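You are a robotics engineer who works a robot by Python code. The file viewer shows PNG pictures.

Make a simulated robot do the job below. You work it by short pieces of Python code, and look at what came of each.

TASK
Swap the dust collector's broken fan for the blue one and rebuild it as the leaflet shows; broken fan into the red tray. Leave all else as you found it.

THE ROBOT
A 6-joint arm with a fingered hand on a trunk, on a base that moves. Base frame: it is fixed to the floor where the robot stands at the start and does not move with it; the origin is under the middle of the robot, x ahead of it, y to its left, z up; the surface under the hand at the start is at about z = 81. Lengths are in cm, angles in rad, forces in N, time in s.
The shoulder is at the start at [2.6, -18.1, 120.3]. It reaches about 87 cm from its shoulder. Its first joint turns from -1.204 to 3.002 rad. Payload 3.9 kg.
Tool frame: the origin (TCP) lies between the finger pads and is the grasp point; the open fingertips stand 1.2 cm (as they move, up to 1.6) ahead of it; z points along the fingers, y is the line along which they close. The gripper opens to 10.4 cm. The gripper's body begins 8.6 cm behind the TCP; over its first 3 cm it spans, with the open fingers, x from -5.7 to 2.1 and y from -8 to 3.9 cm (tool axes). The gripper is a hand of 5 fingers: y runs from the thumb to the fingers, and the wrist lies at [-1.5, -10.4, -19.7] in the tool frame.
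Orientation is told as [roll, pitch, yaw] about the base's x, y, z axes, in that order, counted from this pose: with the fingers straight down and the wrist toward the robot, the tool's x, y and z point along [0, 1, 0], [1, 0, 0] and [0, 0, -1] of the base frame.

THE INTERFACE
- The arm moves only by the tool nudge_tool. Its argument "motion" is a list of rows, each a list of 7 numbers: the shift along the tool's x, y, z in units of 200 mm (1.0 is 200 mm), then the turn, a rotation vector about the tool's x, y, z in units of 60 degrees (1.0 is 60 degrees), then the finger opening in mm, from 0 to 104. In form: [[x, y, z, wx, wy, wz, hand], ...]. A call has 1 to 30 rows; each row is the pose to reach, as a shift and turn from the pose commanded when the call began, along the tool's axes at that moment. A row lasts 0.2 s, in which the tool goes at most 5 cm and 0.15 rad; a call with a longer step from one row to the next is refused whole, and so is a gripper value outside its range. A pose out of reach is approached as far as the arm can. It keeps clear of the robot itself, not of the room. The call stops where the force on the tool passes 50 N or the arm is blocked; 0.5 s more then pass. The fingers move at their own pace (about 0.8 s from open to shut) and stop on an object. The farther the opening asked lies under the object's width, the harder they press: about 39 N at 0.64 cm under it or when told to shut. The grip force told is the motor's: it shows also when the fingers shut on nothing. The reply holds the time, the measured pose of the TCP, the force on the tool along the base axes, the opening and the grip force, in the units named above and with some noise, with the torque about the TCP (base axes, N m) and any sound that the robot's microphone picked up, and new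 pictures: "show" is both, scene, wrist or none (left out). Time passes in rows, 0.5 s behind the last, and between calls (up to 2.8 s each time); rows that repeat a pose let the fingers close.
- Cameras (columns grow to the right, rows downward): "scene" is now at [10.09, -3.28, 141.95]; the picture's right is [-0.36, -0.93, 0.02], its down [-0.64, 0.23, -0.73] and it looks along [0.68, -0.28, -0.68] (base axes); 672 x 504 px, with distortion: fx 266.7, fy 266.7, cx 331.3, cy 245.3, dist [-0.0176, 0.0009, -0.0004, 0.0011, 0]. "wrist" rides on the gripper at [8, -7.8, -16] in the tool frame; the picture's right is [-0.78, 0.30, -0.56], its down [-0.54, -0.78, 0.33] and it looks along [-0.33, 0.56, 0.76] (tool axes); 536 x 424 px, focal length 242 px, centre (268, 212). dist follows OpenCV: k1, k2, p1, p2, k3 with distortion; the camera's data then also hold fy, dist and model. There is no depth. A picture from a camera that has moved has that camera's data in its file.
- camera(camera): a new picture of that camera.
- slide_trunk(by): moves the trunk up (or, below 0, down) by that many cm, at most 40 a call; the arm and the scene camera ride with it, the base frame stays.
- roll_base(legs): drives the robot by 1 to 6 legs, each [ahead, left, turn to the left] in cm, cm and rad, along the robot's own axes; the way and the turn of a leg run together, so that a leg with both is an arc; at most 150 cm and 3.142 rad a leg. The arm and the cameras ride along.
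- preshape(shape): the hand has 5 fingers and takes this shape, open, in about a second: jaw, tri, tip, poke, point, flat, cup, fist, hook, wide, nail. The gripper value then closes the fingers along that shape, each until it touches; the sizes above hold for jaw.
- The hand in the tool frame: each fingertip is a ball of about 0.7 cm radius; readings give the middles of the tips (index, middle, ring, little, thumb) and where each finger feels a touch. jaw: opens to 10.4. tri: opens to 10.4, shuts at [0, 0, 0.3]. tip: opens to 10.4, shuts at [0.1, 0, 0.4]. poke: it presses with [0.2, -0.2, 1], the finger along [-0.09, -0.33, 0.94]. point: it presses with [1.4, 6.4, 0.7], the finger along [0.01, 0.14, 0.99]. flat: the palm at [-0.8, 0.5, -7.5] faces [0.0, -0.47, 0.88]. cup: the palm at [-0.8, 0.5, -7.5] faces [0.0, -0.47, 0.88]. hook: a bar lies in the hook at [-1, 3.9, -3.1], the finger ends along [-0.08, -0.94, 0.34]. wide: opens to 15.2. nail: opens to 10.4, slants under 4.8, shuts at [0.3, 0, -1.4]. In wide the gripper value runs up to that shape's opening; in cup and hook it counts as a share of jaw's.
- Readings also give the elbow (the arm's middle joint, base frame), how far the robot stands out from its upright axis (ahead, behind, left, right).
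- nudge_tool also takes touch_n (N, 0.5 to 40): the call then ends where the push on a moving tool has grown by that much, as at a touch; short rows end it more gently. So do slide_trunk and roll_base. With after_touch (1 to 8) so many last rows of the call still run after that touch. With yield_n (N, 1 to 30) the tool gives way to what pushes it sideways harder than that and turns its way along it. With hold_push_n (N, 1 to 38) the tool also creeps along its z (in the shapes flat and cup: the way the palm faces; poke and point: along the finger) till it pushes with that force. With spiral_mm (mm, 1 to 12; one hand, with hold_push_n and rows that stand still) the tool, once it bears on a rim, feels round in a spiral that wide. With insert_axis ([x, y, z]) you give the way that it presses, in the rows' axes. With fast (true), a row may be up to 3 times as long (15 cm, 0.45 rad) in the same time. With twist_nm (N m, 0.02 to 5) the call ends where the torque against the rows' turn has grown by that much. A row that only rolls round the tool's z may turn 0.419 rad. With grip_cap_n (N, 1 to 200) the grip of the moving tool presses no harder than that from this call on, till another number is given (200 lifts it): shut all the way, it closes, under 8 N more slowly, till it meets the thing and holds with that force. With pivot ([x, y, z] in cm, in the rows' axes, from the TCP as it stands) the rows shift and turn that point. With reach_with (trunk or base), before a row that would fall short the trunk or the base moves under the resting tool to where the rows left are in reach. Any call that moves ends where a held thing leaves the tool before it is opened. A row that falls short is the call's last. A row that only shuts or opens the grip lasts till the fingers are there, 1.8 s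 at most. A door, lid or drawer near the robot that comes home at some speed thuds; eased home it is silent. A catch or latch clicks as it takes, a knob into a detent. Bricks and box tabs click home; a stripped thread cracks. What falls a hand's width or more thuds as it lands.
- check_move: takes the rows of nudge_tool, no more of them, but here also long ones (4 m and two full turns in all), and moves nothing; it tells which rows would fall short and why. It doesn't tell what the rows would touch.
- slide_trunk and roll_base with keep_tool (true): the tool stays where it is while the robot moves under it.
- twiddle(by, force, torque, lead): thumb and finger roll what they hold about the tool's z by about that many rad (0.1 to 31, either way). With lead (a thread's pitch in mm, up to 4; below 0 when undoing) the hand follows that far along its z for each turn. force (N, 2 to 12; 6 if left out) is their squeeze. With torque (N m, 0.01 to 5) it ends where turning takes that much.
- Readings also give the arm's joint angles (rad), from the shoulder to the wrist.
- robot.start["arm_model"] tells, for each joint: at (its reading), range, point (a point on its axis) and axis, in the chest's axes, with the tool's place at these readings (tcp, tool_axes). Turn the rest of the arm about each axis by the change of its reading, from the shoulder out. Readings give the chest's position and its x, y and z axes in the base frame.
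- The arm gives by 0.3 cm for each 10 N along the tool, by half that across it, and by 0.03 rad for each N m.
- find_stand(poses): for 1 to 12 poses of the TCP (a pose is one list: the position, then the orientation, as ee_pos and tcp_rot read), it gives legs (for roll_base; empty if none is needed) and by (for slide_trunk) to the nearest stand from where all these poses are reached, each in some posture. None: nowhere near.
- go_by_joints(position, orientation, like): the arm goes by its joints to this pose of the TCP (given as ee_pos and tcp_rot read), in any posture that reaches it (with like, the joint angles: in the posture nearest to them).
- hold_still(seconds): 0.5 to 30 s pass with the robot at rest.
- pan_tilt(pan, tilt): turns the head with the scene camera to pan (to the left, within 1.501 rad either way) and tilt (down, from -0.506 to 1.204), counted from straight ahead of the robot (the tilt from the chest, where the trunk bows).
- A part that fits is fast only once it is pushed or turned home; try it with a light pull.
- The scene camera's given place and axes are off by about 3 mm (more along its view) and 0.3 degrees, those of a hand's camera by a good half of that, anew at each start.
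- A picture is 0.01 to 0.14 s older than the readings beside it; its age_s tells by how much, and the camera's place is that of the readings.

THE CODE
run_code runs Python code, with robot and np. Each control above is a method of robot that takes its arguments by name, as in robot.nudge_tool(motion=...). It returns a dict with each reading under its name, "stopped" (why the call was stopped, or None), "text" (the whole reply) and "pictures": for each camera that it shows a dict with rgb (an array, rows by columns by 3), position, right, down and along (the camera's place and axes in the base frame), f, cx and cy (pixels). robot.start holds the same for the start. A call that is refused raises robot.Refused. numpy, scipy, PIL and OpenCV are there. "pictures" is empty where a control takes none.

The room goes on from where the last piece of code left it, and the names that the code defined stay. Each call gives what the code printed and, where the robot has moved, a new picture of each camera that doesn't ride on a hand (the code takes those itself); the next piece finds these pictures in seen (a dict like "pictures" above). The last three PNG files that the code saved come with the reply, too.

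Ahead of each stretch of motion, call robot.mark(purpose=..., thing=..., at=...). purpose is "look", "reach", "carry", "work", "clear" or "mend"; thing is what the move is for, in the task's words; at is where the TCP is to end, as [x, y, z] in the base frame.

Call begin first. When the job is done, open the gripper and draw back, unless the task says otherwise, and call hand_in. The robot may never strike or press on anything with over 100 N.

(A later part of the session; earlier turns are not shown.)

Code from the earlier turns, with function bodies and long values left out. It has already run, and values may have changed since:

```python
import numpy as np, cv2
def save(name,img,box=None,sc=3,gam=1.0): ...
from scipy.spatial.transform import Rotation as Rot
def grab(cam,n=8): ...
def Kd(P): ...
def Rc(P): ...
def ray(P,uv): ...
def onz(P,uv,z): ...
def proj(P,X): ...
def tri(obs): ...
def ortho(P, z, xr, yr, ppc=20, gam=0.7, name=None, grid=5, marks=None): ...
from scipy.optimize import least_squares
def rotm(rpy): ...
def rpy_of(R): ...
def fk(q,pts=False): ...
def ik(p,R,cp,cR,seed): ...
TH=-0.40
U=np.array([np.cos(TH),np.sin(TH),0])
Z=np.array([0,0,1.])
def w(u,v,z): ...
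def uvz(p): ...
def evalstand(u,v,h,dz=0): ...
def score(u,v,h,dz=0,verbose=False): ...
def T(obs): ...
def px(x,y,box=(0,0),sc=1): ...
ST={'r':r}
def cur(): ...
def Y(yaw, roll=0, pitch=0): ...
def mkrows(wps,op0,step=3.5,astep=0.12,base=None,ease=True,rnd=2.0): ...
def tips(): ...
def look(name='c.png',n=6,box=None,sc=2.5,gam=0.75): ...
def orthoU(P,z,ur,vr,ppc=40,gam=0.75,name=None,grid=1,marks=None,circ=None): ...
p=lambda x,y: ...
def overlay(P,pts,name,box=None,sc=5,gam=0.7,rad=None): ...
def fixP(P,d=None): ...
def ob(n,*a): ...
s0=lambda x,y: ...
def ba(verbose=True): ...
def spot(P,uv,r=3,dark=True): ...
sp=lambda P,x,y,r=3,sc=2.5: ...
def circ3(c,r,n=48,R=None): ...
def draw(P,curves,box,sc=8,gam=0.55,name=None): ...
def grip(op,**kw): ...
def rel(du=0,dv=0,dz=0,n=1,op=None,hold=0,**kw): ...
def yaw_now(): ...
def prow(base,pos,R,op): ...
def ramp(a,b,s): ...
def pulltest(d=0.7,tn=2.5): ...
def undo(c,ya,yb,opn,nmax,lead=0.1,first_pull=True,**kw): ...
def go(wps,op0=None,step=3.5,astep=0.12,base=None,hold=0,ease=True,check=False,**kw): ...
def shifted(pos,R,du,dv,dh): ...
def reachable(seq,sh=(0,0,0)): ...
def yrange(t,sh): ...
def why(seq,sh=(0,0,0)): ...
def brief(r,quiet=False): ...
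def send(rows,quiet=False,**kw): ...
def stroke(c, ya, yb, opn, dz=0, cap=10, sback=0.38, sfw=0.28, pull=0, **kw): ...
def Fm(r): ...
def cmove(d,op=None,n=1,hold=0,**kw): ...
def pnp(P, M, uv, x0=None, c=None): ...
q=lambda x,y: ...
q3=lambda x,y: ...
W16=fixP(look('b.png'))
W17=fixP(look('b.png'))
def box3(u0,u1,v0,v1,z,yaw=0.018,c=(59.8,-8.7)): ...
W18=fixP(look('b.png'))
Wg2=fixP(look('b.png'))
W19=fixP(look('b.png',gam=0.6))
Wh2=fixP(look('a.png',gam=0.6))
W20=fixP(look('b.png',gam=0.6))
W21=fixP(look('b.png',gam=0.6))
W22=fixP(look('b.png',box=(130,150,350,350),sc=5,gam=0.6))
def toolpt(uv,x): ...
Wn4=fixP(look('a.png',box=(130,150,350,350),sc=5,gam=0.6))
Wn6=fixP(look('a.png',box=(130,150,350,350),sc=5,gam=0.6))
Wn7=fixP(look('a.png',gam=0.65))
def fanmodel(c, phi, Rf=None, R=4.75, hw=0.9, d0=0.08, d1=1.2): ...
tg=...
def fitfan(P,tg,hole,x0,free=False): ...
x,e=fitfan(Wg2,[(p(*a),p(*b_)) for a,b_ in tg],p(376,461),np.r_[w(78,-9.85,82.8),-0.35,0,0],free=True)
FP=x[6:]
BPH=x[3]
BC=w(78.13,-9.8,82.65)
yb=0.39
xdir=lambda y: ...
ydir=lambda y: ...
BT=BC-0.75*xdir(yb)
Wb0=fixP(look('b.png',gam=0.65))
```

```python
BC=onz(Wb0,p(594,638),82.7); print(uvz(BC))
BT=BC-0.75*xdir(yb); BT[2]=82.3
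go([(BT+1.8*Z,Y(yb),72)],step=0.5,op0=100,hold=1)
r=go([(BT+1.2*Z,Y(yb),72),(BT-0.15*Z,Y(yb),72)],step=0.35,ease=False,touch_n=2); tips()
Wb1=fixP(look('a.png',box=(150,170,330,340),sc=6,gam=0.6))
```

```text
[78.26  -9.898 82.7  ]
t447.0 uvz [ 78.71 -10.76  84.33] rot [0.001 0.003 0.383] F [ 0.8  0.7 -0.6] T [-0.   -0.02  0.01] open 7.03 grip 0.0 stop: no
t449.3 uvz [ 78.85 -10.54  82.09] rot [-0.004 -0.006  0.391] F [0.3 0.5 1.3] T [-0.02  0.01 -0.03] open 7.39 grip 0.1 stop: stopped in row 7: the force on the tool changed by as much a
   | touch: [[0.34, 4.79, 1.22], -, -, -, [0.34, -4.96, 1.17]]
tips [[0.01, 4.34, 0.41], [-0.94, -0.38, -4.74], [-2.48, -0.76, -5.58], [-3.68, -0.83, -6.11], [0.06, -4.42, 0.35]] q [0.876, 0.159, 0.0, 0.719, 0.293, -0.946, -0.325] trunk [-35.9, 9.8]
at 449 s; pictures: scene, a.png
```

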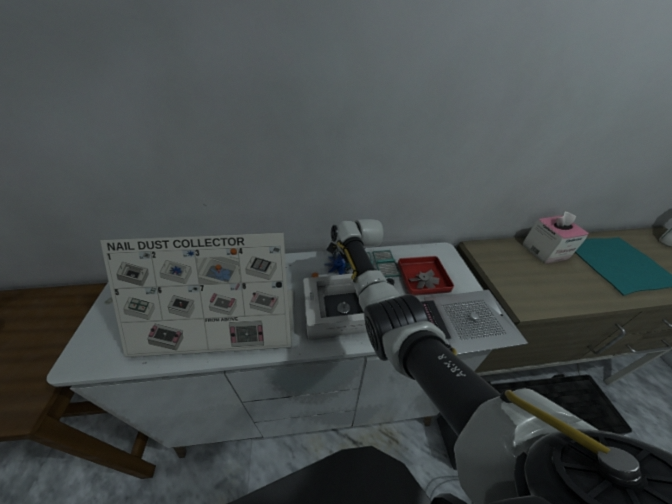

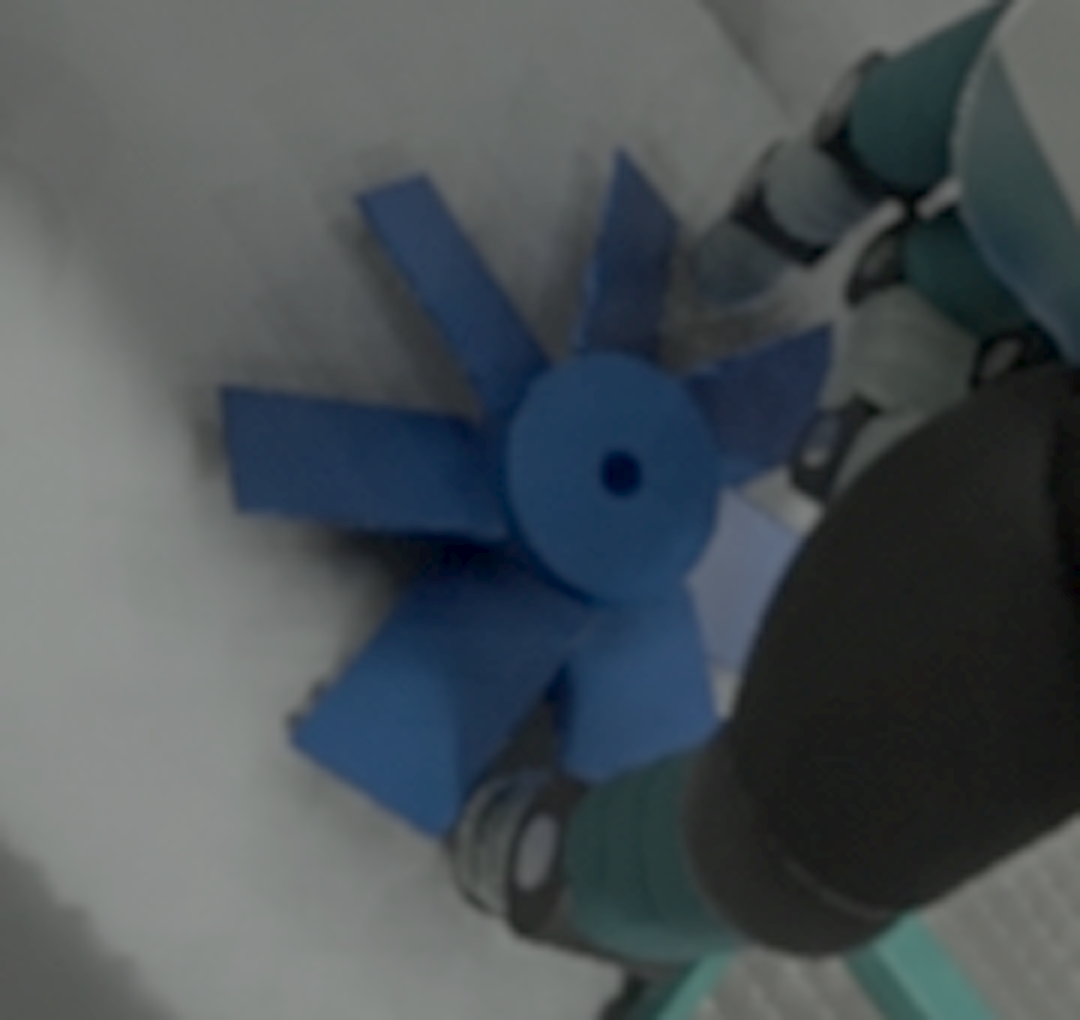

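```python
p0,R0=cur(); base=(p0,R0)
rows=[prow(base,p0+0.15*Z-0.15*U,R0,68),prow(base,p0+0.15*Z-0.15*U,R0,0)]; rows+=[rows[-1]]*6
r=send(rows,grip_cap_n=7); tips()
Wb2=fixP(look('a.png',box=(150,170,330,340),sc=6,gam=0.6))
```

```text
t451.8 uvz [ 78.62 -10.42  82.37] rot [-0.004 -0.006  0.391] Fm [-0.   0.1  0.2] T [ 0.03  0.01 -0.03] open 4.09 grip 7.2 stop: no
   | touch: [[-0.01, 2.54, 0.23], -, -, -, [-0.01, -3.25, 0.7]]
tips [[0.02, 2.58, 0.41], [-0.89, -0.36, -5.81], [-2.45, -0.59, -6.33], [-3.73, -0.66, -6.95], [0.01, -3.03, 0.28]] q [0.864, 0.159, 0.0, 0.747, 0.29, -0.96, -0.316] trunk [-35.9, 9.8]
at 452 s; pictures: scene, a.png
```

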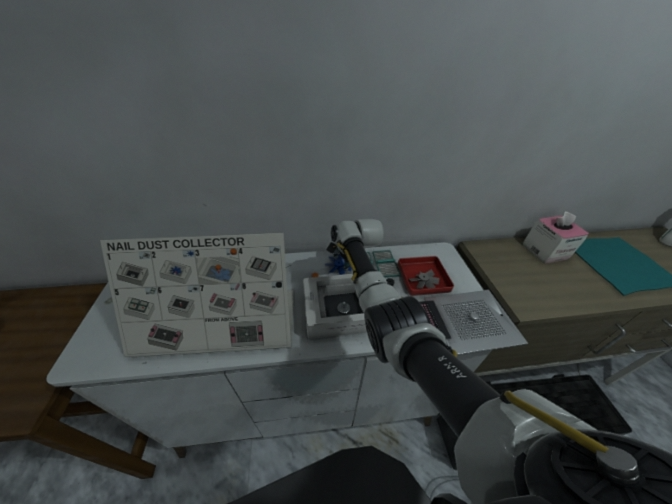

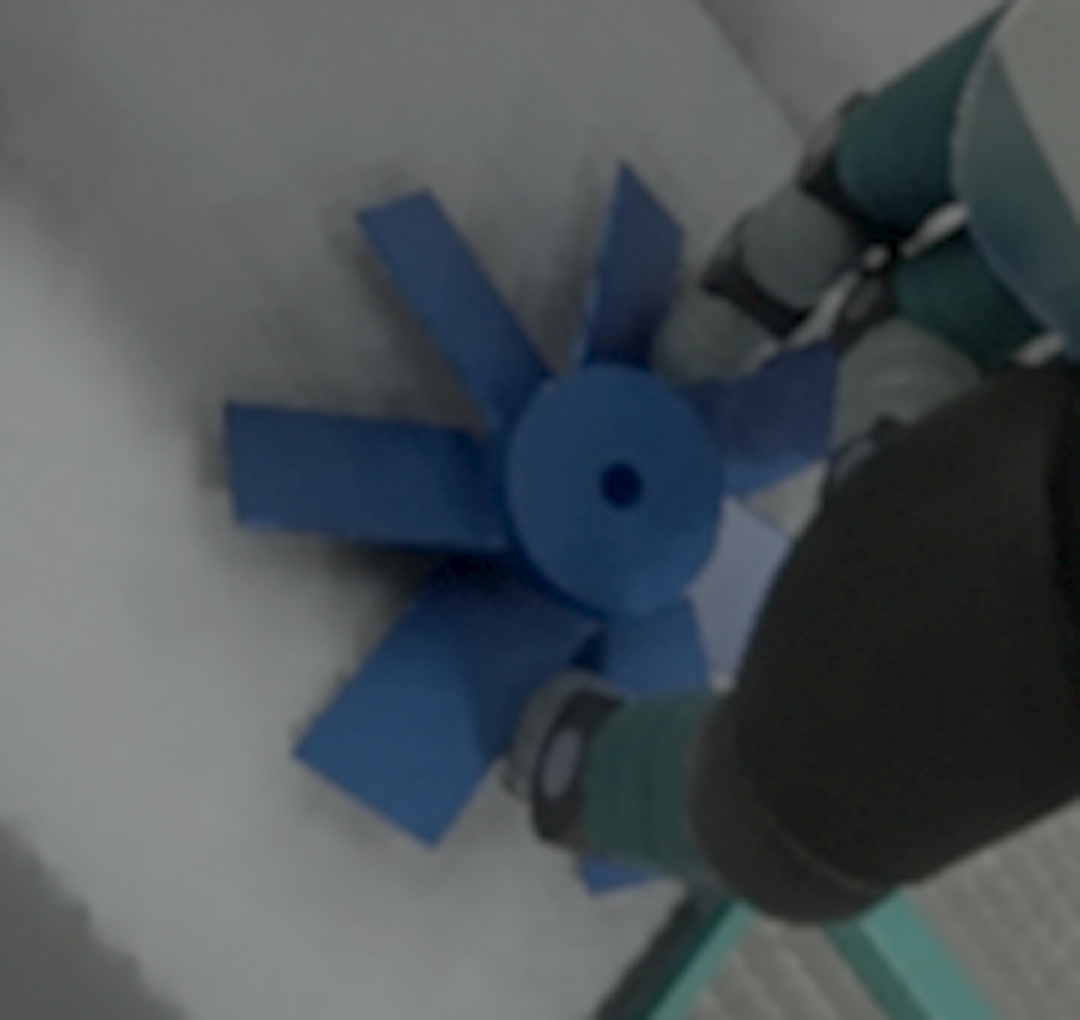

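```python
robot.mark(purpose='carry',thing='blue fan',at=list(w(60.4,-9.1,83.8)))
r=rel(dz=3.0,n=5); tips()
Wb3=fixP(look('a.png',box=(150,170,330,340),sc=6,gam=0.6))
```

```text
t453.1 uvz [ 78.4  -10.43  85.34] rot [-0.004 -0.004  0.391] F [ 0.2 -0.2 -0.5] T [-0.01 -0.03  0.04] open 4.01 grip 6.8 stop: no
   | touch: [[-0.06, 2.48, 0.3], -, -, -, [-0.06, -3.14, 0.56]]
tips [[0.0, 2.58, 0.39], [-0.91, -0.24, -5.84], [-2.45, -0.5, -6.46], [-3.66, -0.57, -7.07], [-0.04, -3.02, 0.25]] q [0.843, 0.164, 0.0, 0.878, 0.278, -1.068, -0.281] trunk [-35.9, 9.8]
at 453 s; pictures: scene, a.png
```

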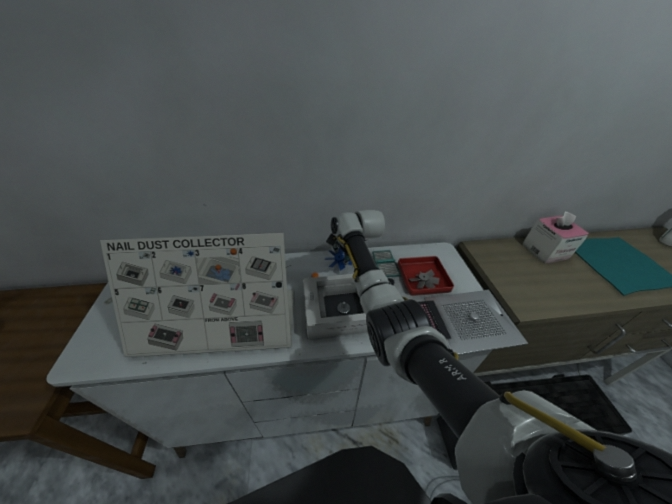

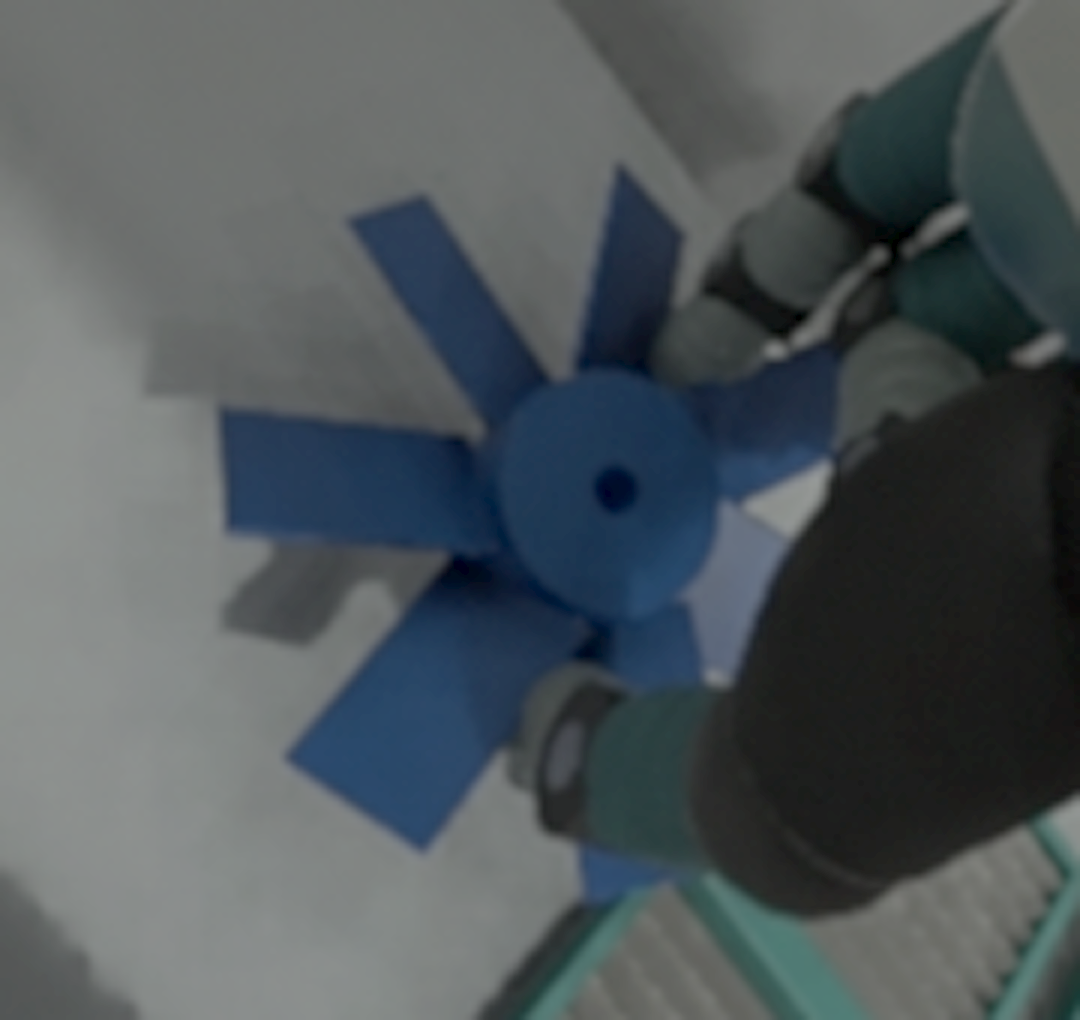

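```python
yw=0.8
SH=w(59.92,-8.62,0)
tg_=SH-0.8*xdir(yw)
go([(w(77.8,-10.3,89.5),Y(0.4),0),(w(73,-10,92),Y(0.5),0),(tg_+91.8*Z+2*U,Y(yw),0),(tg_+89.0*Z,Y(yw),0)],step=2.6)
Wb4=fixP(look('a.png',gam=0.6,n=10))
```

```text
t455.9 uvz [60.58 -9.22 88.94] rot [ 0.004 -0.004  0.8  ] F [-0.1 -0.1 -0.3] T [-0.02 -0.02  0.  ] open 4.0 grip 7.1 stop: no
   | touch: [[0.05, 2.51, 0.29], -, -, -, [-0.02, -3.07, 0.62]]
at 456 s; pictures: scene, a.png
```

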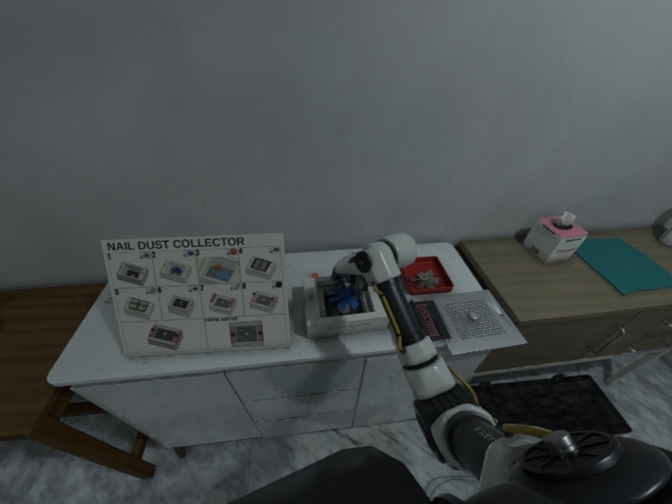

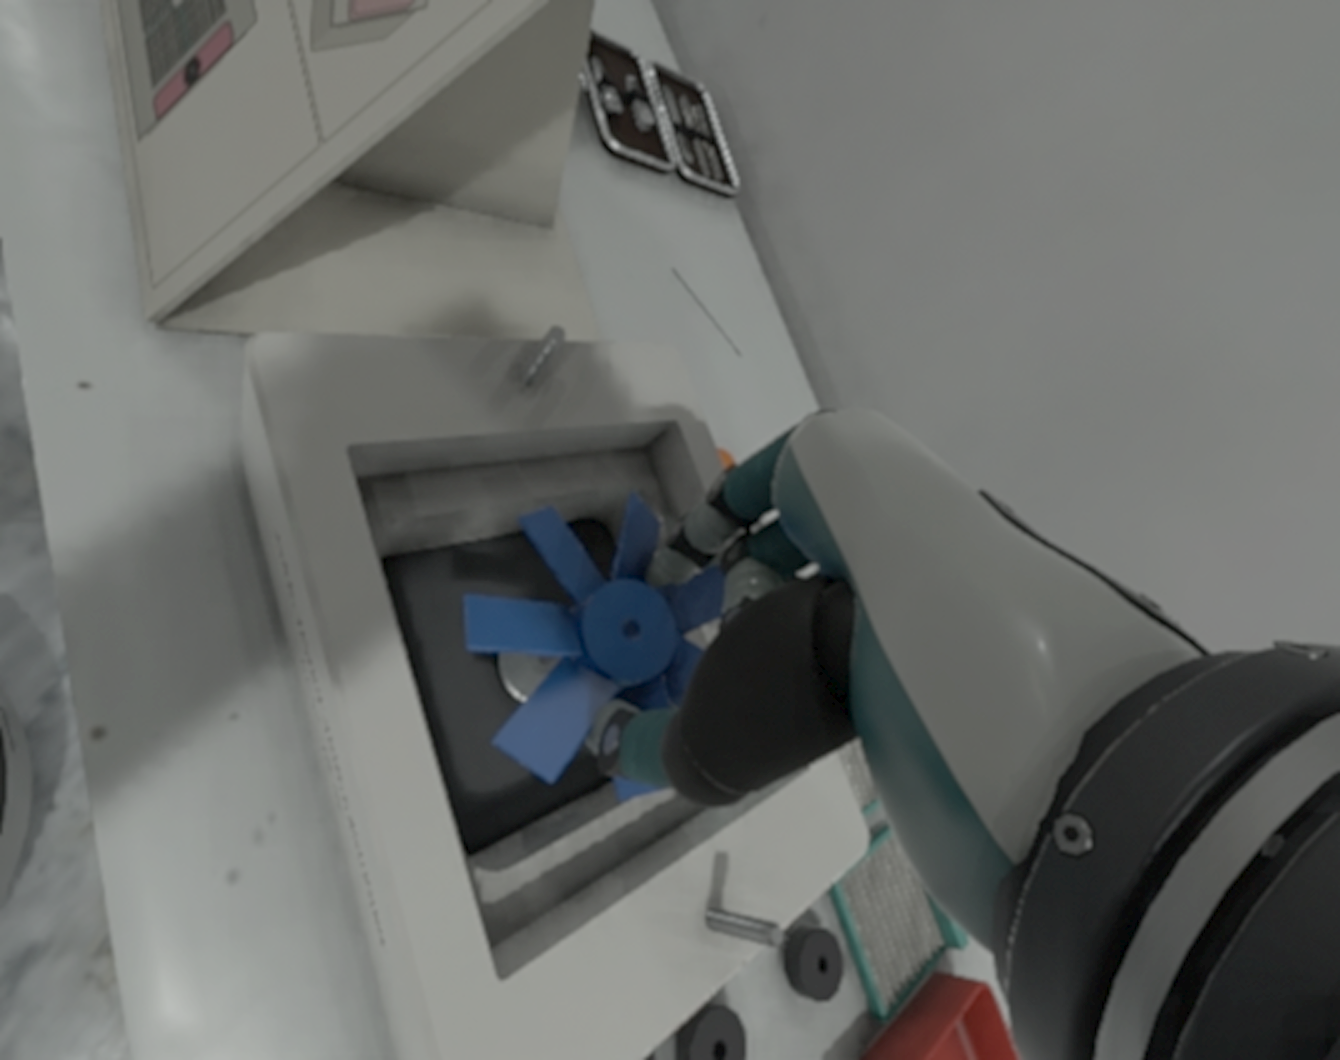

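```python
from scipy.ndimage import map_coordinates, gaussian_filter
HM=np.zeros((424,536),np.uint8)
cv2.fillPoly(HM,[np.int32(np.array([(835,395),(780,415),(680,470),(625,540),(600,600),(690,650),(650,690),(585,690),(580,760),(650,800),(715,820),(850,765),(900,880),(990,970),(1000,1060),(1340,1060),(1340,630),(1210,630),(870,395)])/2.5)],1)
def edgeobs(P,segs,rng=3.0,step=3.0,chan=None,mask=HM,sign=0,minc=2.0):
    im=P['rgb'].astype(float); g=gaussian_filter(im.mean(2) if chan is None else im@np.array(chan,float),0.6); out=[]
    for si,(A,B_) in enumerate(segs):
        a,b_=proj(P,np.array([A,B_])); L=np.linalg.norm(b_-a); n=max(int(L/step),2)
        d=(b_-a)/L; nr=np.array([-d[1],d[0]])
        for t in np.linspace(0.08,0.92,n):
            c=proj(P,A+(B_-A)*t)[0]
            if not(6<c[0]<530 and 6<c[1]<418) or (mask is not None and mask[int(c[1]),int(c[0])]): continue
            s=np.arange(-rng-0.5,rng+0.51,0.1); pr=0
            for o in(-1,0,1):
                q_=c+o*d+s[:,None]*nr; pr=pr+map_coordinates(g,[q_[:,1],q_[:,0]],order=1)/3
            gr=pr[10:]-pr[:-10]; gr=np.abs(gr) if sign==0 else gr*sign; k=np.argmax(gr)
            if gr[k]<minc or k in(0,len(gr)-1): continue
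            lo,hi=max(k-6,0),min(k+7,len(gr)); ww=np.clip(gr[lo:hi]-0.6*gr[k],0,None); ss=(s[5:-5][lo:hi]*ww).sum()/ww.sum()
            out.append((si,t,c+ss*nr,nr))
    return out
def edgeres(P,segs,obs):
    X=np.array([segs[si][0]+(segs[si][1]-segs[si][0])*t for si,t,_,_ in obs])
    return ((proj(P,X)-np.array([o[2] for o in obs]))*np.array([o[3] for o in obs])).sum(1)
def edgefit(P,segfun,x0,sig,rngs=(4,2.5,1.5),verbose=True,**kw):
    x=np.array(x0,float); x0=x.copy(); sig=np.array(sig,float)
    for rg in rngs:
        obs=edgeobs(P,segfun(x),rg,**kw)
        r=least_squares(lambda y:np.r_[edgeres(P,segfun(y),obs)/0.3,(y-x0)/sig],x,loss='cauchy'); x=r.x
    e=edgeres(P,segfun(x),obs)
    if verbose: print('n',len(obs),'med',np.round(np.median(np.abs(e)),2),end=' ')
    return x
def rect(c,hu,hv,Rm):
    q_=[c+Rm@w(a*hu,b_*hv,0) for a,b_ in((-1,-1),(-1,1),(1,1),(1,-1))]
    return [(q_[i],q_[(i+1)%4]) for i in range(4)]
def rv(a,b_,c): return Rot.from_rotvec(w(a,b_,c)).as_matrix()
rimf=lambda x: rect(w(*x[:3]),x[4],x[5],rv(0,0,x[3]))
for n,P in dict(W17=W17,W18=W18,W19=W19,W20=W20,W21=W21,Wh2=Wh2,Wn6=Wn6,Wb4=Wb4,W16=W16).items():
    x=edgefit(P,rimf,[59.88,-8.65,88.35,0.018,6,7],[1,1,1e-4,0.1,1,1]); print(n,x, 'cam z',round(P['position'][2],1))
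```

```text
n 167 med 0.07 W17 [59.781 -8.676 88.35   0.017  6.049  7.031] cam z 107.9
n 129 med 0.1 W18 [59.679 -8.358 88.35   0.017  6.067  7.079] cam z 106.5
n 141 med 0.07 W19 [59.894 -8.776 88.35   0.017  6.074  7.031] cam z 106.5
n 121 med 0.12 W20 [59.781 -8.665 88.35   0.018  6.094  7.08 ] cam z 108.5
n 145 med 0.06 W21 [59.591 -8.624 88.35   0.017  6.066  7.052] cam z 105.0
n 80 med 0.1 Wh2 [59.478 -9.093 88.35   0.024  6.022  6.604] cam z 101.4
n 98 med 0.09 Wn6 [59.85  -8.584 88.35   0.018  5.88   7.045] cam z 103.0
n 161 med 0.1 Wb4 [59.649 -8.662 88.35   0.018  6.047  7.041] cam z 105.0
n 86 med 0.05 W16 [59.626 -9.141 88.35   0.024  6.112  7.042] cam z 107.2
at 456 s; pictures: none, as the robot has not moved
```

```python
RIM=(6.02,7.0)
def fitrim(P,x0=(59.8,-8.65,88.45,0.018),**kw):
    x=edgefit(P,lambda x: rect(w(*x[:3]),*RIM,rv(0,0,x[3])),x0,[1,1,0.3,0.05],**kw); return x
def circsegs(c,r,Rm,n=24):
    t=np.linspace(0,2*np.pi,n+1); q_=[c+Rm@w(r*np.cos(a)/np.cos(np.pi/n)**0.67,r*np.sin(a)/np.cos(np.pi/n)**0.67,0) for a in t]
    return [(q_[i],q_[i+1]) for i in range(n)]
def fansegs(c,phi,Rf,dims,ks=range(7),r0=3.0):
    R,hw,d0,d1,rh=dims; s=[]
    for k in ks:
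        a=phi+k*2*np.pi/7; e=w(np.cos(a),np.sin(a),0); t=w(-np.sin(a),np.cos(a),0)
        q_=[c+Rf@x for x in (r0*e+hw*t-d0*Z,R*e+hw*t-d0*Z,R*e-hw*t-d1*Z,r0*e-hw*t-d1*Z)]
        s+=[(q_[0],q_[1]),(q_[1],q_[2]),(q_[2],q_[3])]
    return s+circsegs(c,rh,Rf)+circsegs(c,0.3,Rf,6)
for n,P,ph in (('W21',W21,-0.69),('Wn4',Wn4,-0.83),('W22',W22,-0.69)):
    xr=fitrim(P); print(n,xr)
    x=edgefit(P,lambda x: fansegs(w(xr[0],xr[1],x[0]),x[1],np.eye(3),x[2:],ks=(0,3,4,5,6)),[84.3,ph,4.7,0.85,0.35,1.3,1.6],[0.5,0.2,0.3,0.2,0.2,0.2,0.1],rngs=(4,3,2,1.5),step=2); print(x,'rel z',x[0]-xr[2])
    if n=='W21': draw(P,[np.array(s) for s in fansegs(w(xr[0],xr[1],x[0]),x[1],np.eye(3),x[2:])],(165,215,290,330),8,0.55,'a.png')
```

```text
n 145 med 0.06 W21 [59.509 -8.611 88.474  0.017]
n 133 med 0.12 [84.752 -0.652  4.681  0.903  0.257  1.258  1.556] rel z -3.7213521387920707
n 190 med 0.11 Wn4 [59.64  -8.659 88.305  0.017]
n 145 med 0.12 [84.667 -0.798  4.636  0.895  0.262  1.221  1.551] rel z -3.63835333968656
n 152 med 0.1 W22 [59.668 -8.818 88.32   0.017]
n 144 med 0.11 [84.599 -0.656  4.666  0.898  0.249  1.264  1.565] rel z -3.7215059993252027
at 456 s; pictures: a.png
```

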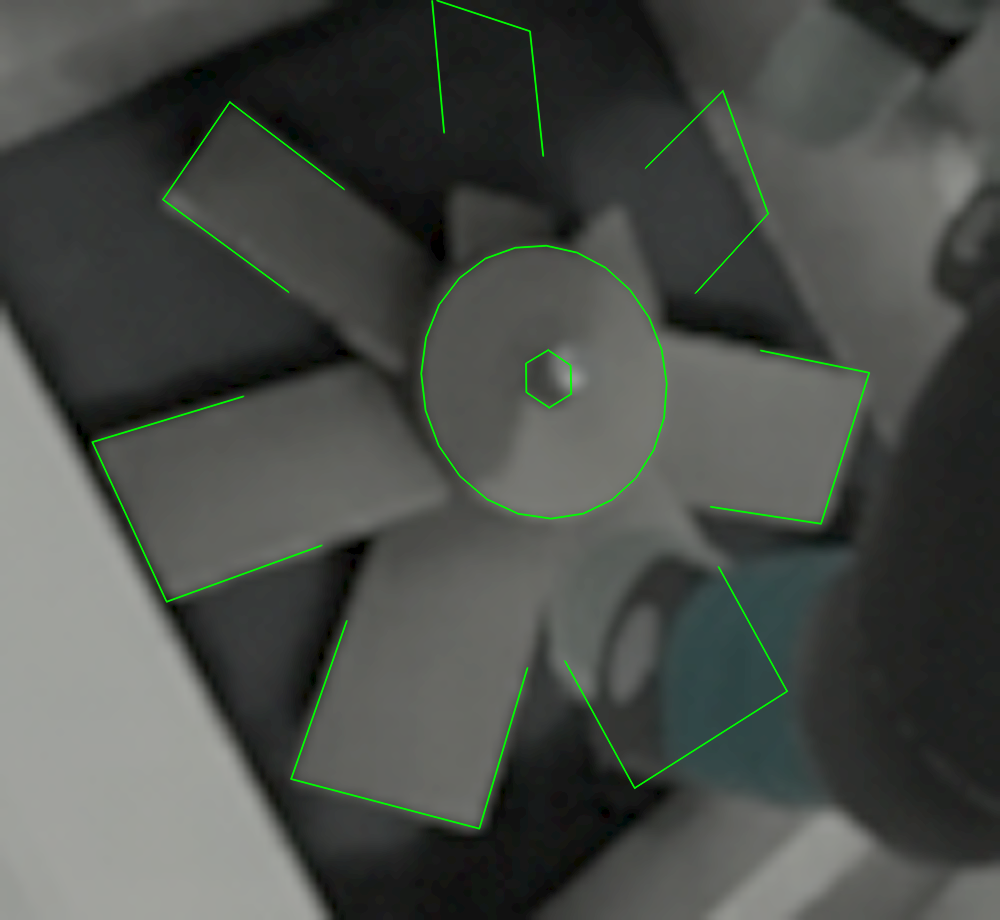

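```python
RIM=(6.16,7.16); FD=np.array([4.77,0.92,0.26,1.28,1.6])
for n,P in dict(W17=W17,W18=W18,W19=W19,W20=W20,W21=W21,W16=W16,Wn4=Wn4,Wb4=Wb4).items():
    print(n,fitrim(P,(59.85,-8.65,88.05,0.018)))
HM2=np.zeros((424,536),np.uint8)
cv2.fillPoly(HM2,[np.int32(np.array([(835,395),(780,415),(680,470),(662,545),(650,585),(690,590),(730,555),(728,620),(690,660),(660,700),(600,695),(580,745),(610,790),(715,820),(850,765),(900,880),(990,970),(1000,1060),(1340,1060),(1340,630),(1210,630),(870,395)])/2.5)],1)
def fitblue(P,c0,ph0,rngs=(5,3,2,1.5)):
    f=lambda x: fansegs(w(*x[:3]),x[3],rv(x[4],x[5],0),FD)
    x=edgefit(P,f,np.r_[c0,ph0,0,0],[1,1,1,0.3,0.3,0.3],rngs=rngs,step=2,mask=HM2,chan=(-0.6,0,0.9)); return x,f
p0,R0=cur()
for n,P in(('Wb0',Wb0),('Wb2',Wb2)):
    x,f=fitblue(P,uvz(BC),BPH); print(n,x,uvz(P['position']))
c0=onz(Wb4,p(631,628),p0[2]+0.3)
xb,f=fitblue(Wb4,uvz(c0),BPH+0.41); print(xb)
xr=fitrim(Wb4,(59.85,-8.65,88.05,0.018)); print(xr)
draw(Wb4,[np.array(s) for s in f(xb)]+[np.array([w(xr[0],xr[1],z)]) for z in(82.5,84.7)],(175,185,305,330),7,0.55,'a.png');
```

```text
n 167 med 0.07 W17 [59.924 -8.747 87.992  0.017]
n 129 med 0.1 W18 [59.794 -8.486 88.128  0.017]
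n 141 med 0.08 W19 [60.008 -8.633 88.038  0.018]
n 121 med 0.11 W20 [59.901 -8.686 88.124  0.018]
n 145 med 0.08 W21 [59.759 -8.65  88.094  0.017]
n 86 med 0.11 W16 [59.811 -8.693 88.115  0.026]
n 190 med 0.11 Wn4 [59.872 -8.601 88.002  0.017]
n 161 med 0.1 Wb4 [59.833 -8.647 88.066  0.018]
n 177 med 0.36 Wb0 [78.393 -9.96  82.425  0.582 -0.013  0.038] [ 68.171  -6.409 101.333]
n 158 med 0.3 Wb2 [78.153 -9.898 82.647  0.564 -0.055  0.014] [68.246 -6.306 98.423]
n 184 med 0.18 [59.733 -8.894 89.305  0.987 -0.013 -0.073]
n 161 med 0.1 [59.833 -8.647 88.066  0.018]
at 456 s; pictures: a.png
```

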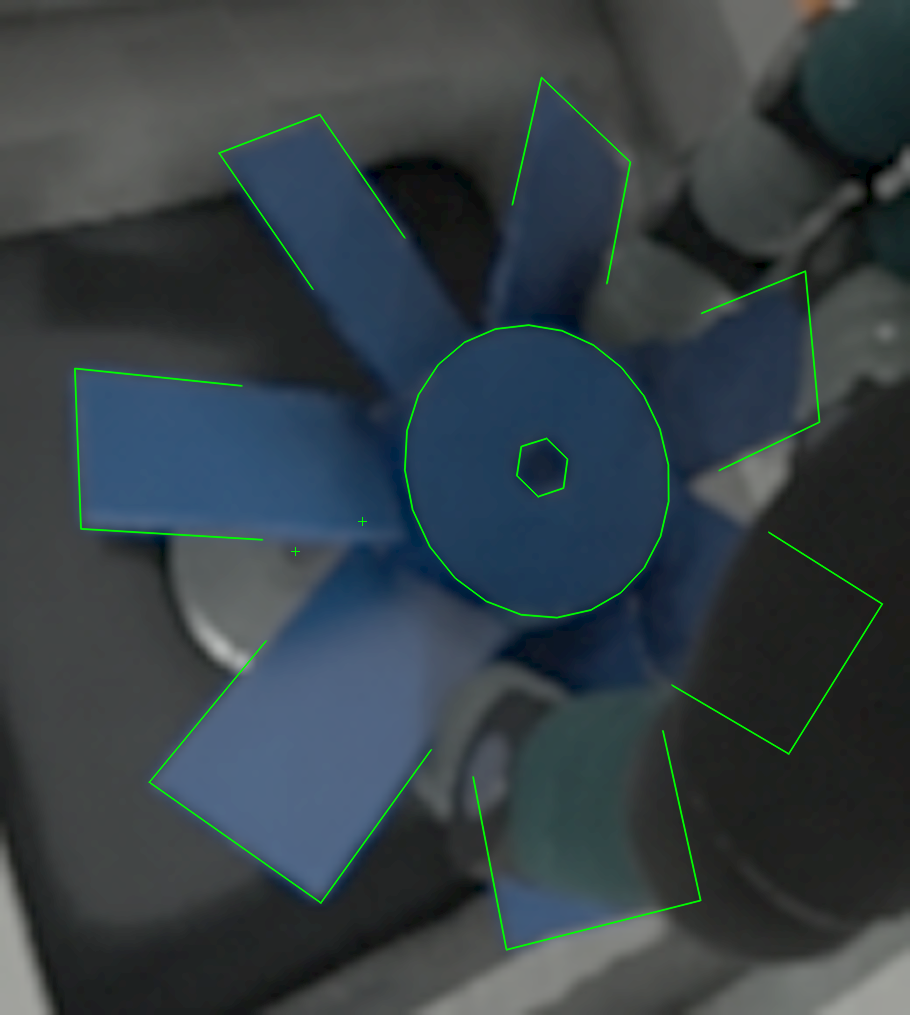

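```python
def segsel(c,phi,Rf,dims):
    s=fansegs(c,phi,Rf,dims,ks=(0,1,2,3),r0=2.6)[:12]+fansegs(c,phi,Rf,dims,ks=(4,),r0=4.1)[:3]+circsegs(c,0.3,Rf,6)
    return s
xx=[]
for n,P in(('Wb0',Wb0),('Wb1',Wb1),('Wb2',Wb2)):
    x=edgefit(P,lambda x: segsel(w(*x[:3]),x[3],np.eye(3),np.r_[4.77,x[4:7],1.6]),[78.25,-9.9,82.55,0.575,0.92,0.26,1.28],[1,1,1,0.3,.2,.2,.2],rngs=(4,3,2,1.5),step=1.5,mask=HM2,chan=(0.5,0.5,0)); print(n,x); xx.append(x)
FDb=np.r_[4.77,np.mean(xx,0)[4:7],1.6]
def fitblue(P,x0,chan=(0.5,0.5,0)):
    f=lambda x: segsel(w(*x[:3]),x[3],rv(x[4],x[5],0),FDb)
    return edgefit(P,f,x0,[1,1,1,0.3,0.3,0.3],rngs=(4,3,2,1.5),step=1.5,mask=HM2,chan=chan),f
for n,P,x0 in(('Wb1',Wb1,np.r_[xx[1][:4],0,0]),('Wb2',Wb2,np.r_[xx[2][:4],0,0]),('Wb3',Wb3,np.r_[xx[2][:4],0,0]+[-0.2,0,3,0,0,0])):
    print(n,fitblue(P,x0)[0])
for ch in((0.5,0.5,0),(0,0,1),(1,0,0),(-0.2,0.2,0.8)):
    xb2,f=fitblue(Wb4,xb,ch); print(ch,xb2)
draw(Wb4,[np.array(s) for s in f(xb2)],(175,185,305,330),7,0.55,'a.png');
```

```text
n 162 med 0.14 Wb0 [78.312 -9.929 82.587  0.573  0.893  0.33   1.317]
n 185 med 0.15 Wb1 [78.294 -9.59  82.651  0.58   0.917  0.22   1.329]
n 184 med 0.27 Wb2 [78.115 -9.899 82.715  0.563  0.892  0.351  1.338]
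n 184 med 0.14 Wb1 [78.308 -9.586 82.636  0.577 -0.005 -0.007]
n 189 med 0.16 Wb2 [78.108 -9.861 82.753  0.564 -0.037 -0.029]
n 204 med 0.18 Wb3 [77.823 -9.79  85.418  0.566 -0.045 -0.044]
n 177 med 0.2 (0.5, 0.5, 0) [59.725 -8.859 89.369  0.992 -0.012 -0.074]
n 199 med 0.19 (0, 0, 1) [59.71  -8.862 89.381  0.998  0.003 -0.082]
n 158 med 0.23 (1, 0, 0) [59.868 -8.919 89.085  0.985  0.002 -0.061]
n 197 med 0.19 (-0.2, 0.2, 0.8) [59.714 -8.864 89.369  0.998  0.005 -0.08 ]
at 456 s; pictures: a.png
```

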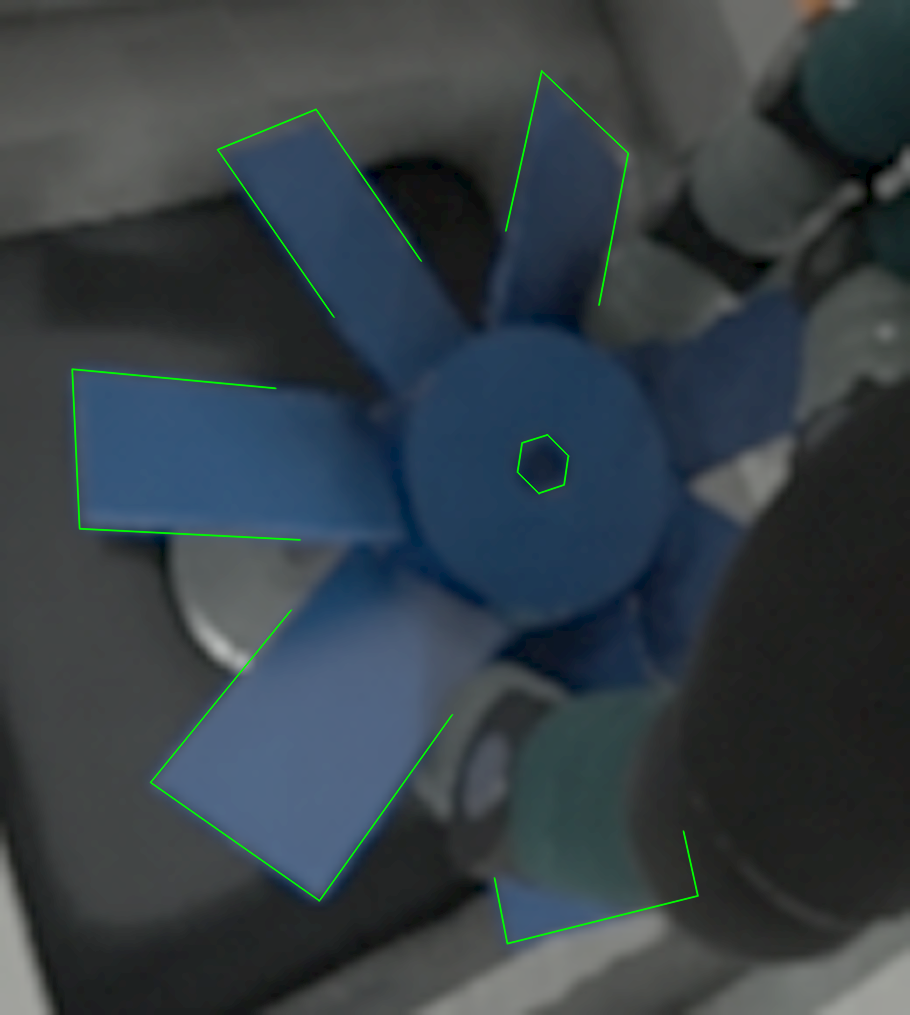

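```python
p0,R0=cur(); cF=w(59.74,-8.87,89.32); Rt=rv(-0.008,-0.07,0)
RF=Rt.T@R0; offF=Rt.T@(p0-cF); print(uvz(offF),rpy_of(RF)-[0,0,TH])
SHA=w(xr[0],xr[1],0)
go([(SHA+88.2*Z+offF,RF,0),(SHA+86.9*Z+offF,RF,0)],step=0.7,astep=0.03,hold=1)
Wb5=fixP(grab('wrist',10))
xr=fitrim(Wb5,(59.85,-8.65,88.05,0.018)); print(xr)
p0,R0=cur()
for ch in((0.5,0.5,0),(0,0,1),(-0.2,0.2,0.8)):
    xb2,f=fitblue(Wb5,np.r_[uvz(p0-offF),0.995,0,0],ch); print(ch,xb2)
draw(Wb5,[np.array(s) for s in f(xb2)+rect(w(*xr[:3]),*RIM,rv(0,0,xr[3]))],(120,130,350,424),4,0.55,'a.png');
```

```text
[ 0.812 -0.343 -0.441] [0.06  0.039 0.801]
t457.5 uvz [60.84 -8.98 86.42] rot [0.061 0.042 0.802] F [-0.2 -0.4  0.7] T [0.   0.02 0.03] open 3.82 grip 2.7 stop: no
   | touch: [[-0.16, 2.56, 0.4], -, -, -, [0.12, -3.03, 0.6]]
n 194 med 0.07 [59.79  -8.665 88.035  0.018]
n 168 med 0.17 (0.5, 0.5, 0) [59.98  -8.568 86.704  0.981  0.011  0.001]
n 200 med 0.19 (0, 0, 1) [59.946 -8.584 86.767  0.978  0.006  0.003]
n 199 med 0.2 (-0.2, 0.2, 0.8) [59.945 -8.584 86.776  0.977  0.002  0.002]
at 458 s; pictures: scene, a.png
```

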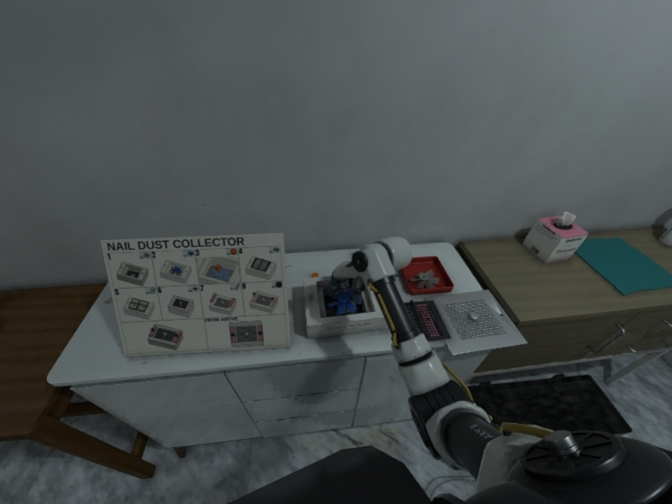

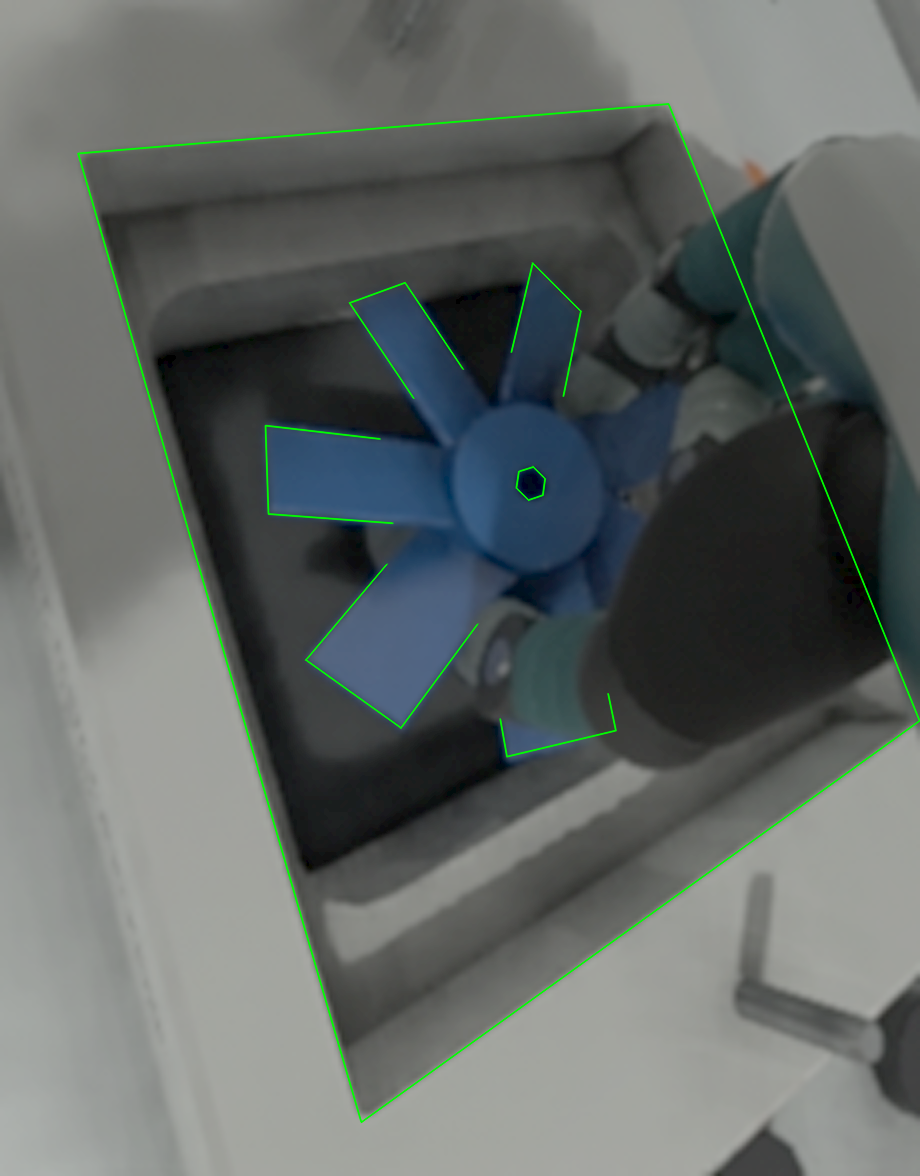

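```python
def seq(ds,op=None,**kw):
    p0,R0=cur(); o=ST['op'] if op is None else op
    return send([prow((p0,R0),p0+w(*d),R0,o) for d in ds],**kw)
ds=[(-0.16,-0.09,-0.05),(-0.16,-0.09,-0.15)]+[(-0.16,-0.09,-z) for z in np.arange(0.35,2.8,0.2)]
r=seq(ds,touch_n=2.0)
Wb6=fixP(grab('wrist',10))
xr=fitrim(Wb6,(59.85,-8.65,88.05,0.018)); print(xr)
p0,R0=cur()
xb2,f=fitblue(Wb6,np.r_[uvz(p0-offF),0.98,0,0],(0,0,1)); print(xb2)
draw(Wb6,[np.array(s) for s in f(xb2)],(165,175,325,335),6,0.55,'a.png');
```

```text
t458.9 uvz [60.35 -9.16 86.34] rot [0.061 0.042 0.802] F [-0.1  0.2  0. ] T [0.01 0.01 0.01] open 3.99 grip 3.4 stop: stopped in row 4: the force on the tool changed by as much a
   | touch: [[0.01, 2.56, 0.44], -, -, -, [0.11, -3.02, 0.63]]
n 192 med 0.08 [59.867 -8.664 88.218  0.018]
n 201 med 0.21 [59.773 -8.742 86.816  0.985  0.005  0.015]
at 459 s; pictures: scene, a.png
```

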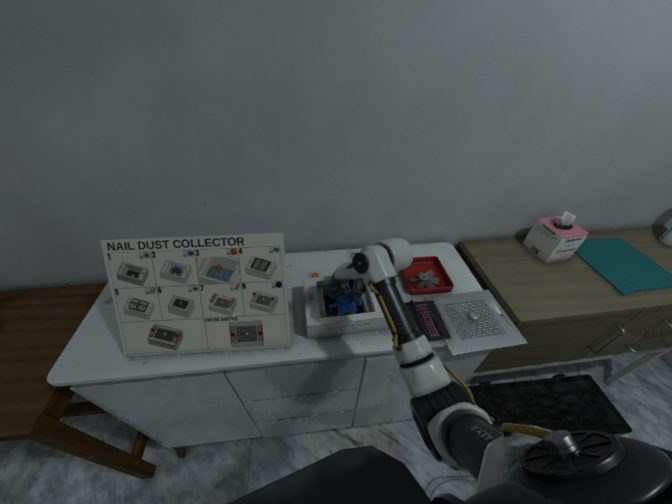

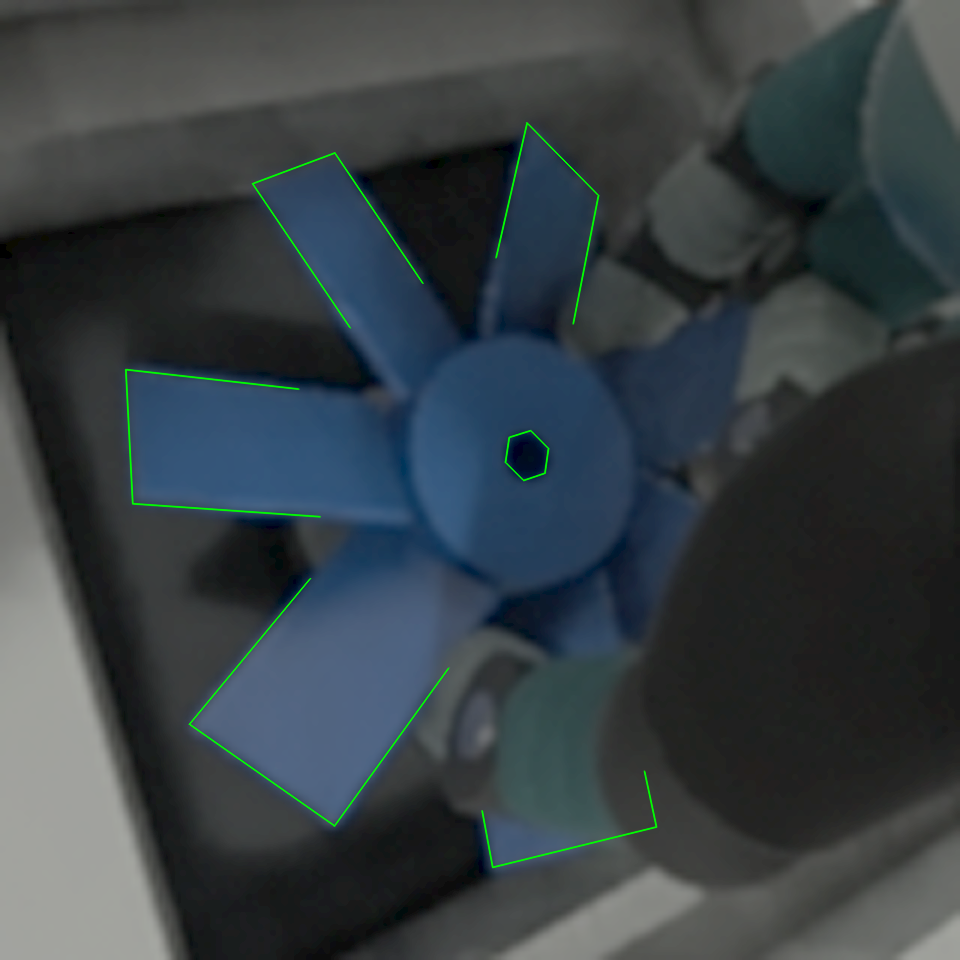

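```python
ds=[(0.04,0.04,0.05),(0.07,0.06,0.0)]+[(0.07,0.06,-z) for z in np.arange(0.15,2.6,0.17)]
r=seq(ds,touch_n=2.5)
def fanstate(name='a.png'):
    P=fixP(grab('wrist',10)); xr=fitrim(P,(59.85,-8.65,88.05,0.018),verbose=False); p0,R0=cur()
    xb2,f=fitblue(P,np.r_[uvz(p0-offF),0.98,0,0],(0,0,1)); print('fan rel rim',xb2[:3]-xr[:3],'tilt',xb2[4:],'rim',xr)
    draw(P,[np.array(s) for s in f(xb2)],(165,175,325,335),6,0.55,name); return P,xb2,xr
Wb7,xb2,xr=fanstate()
```

```text
t463.1 uvz [60.69 -9.05 83.91] rot [0.061 0.042 0.802] F [ 0.1  2.6 -0.2] T [ 0.02  0.01 -0.02] open 3.81 grip 6.6 stop: stopped in row 17: the force on the tool changed by as much 
   | touch: [[0.0, 2.57, 0.36], -, -, -, [0.03, -3.03, 0.61]]
n 198 med 0.15 fan rel rim [ 0.084  0.028 -3.803] tilt [-0.001 -0.001] rim [59.829 -8.632 88.041  0.018]
at 463 s; pictures: scene, a.png
```

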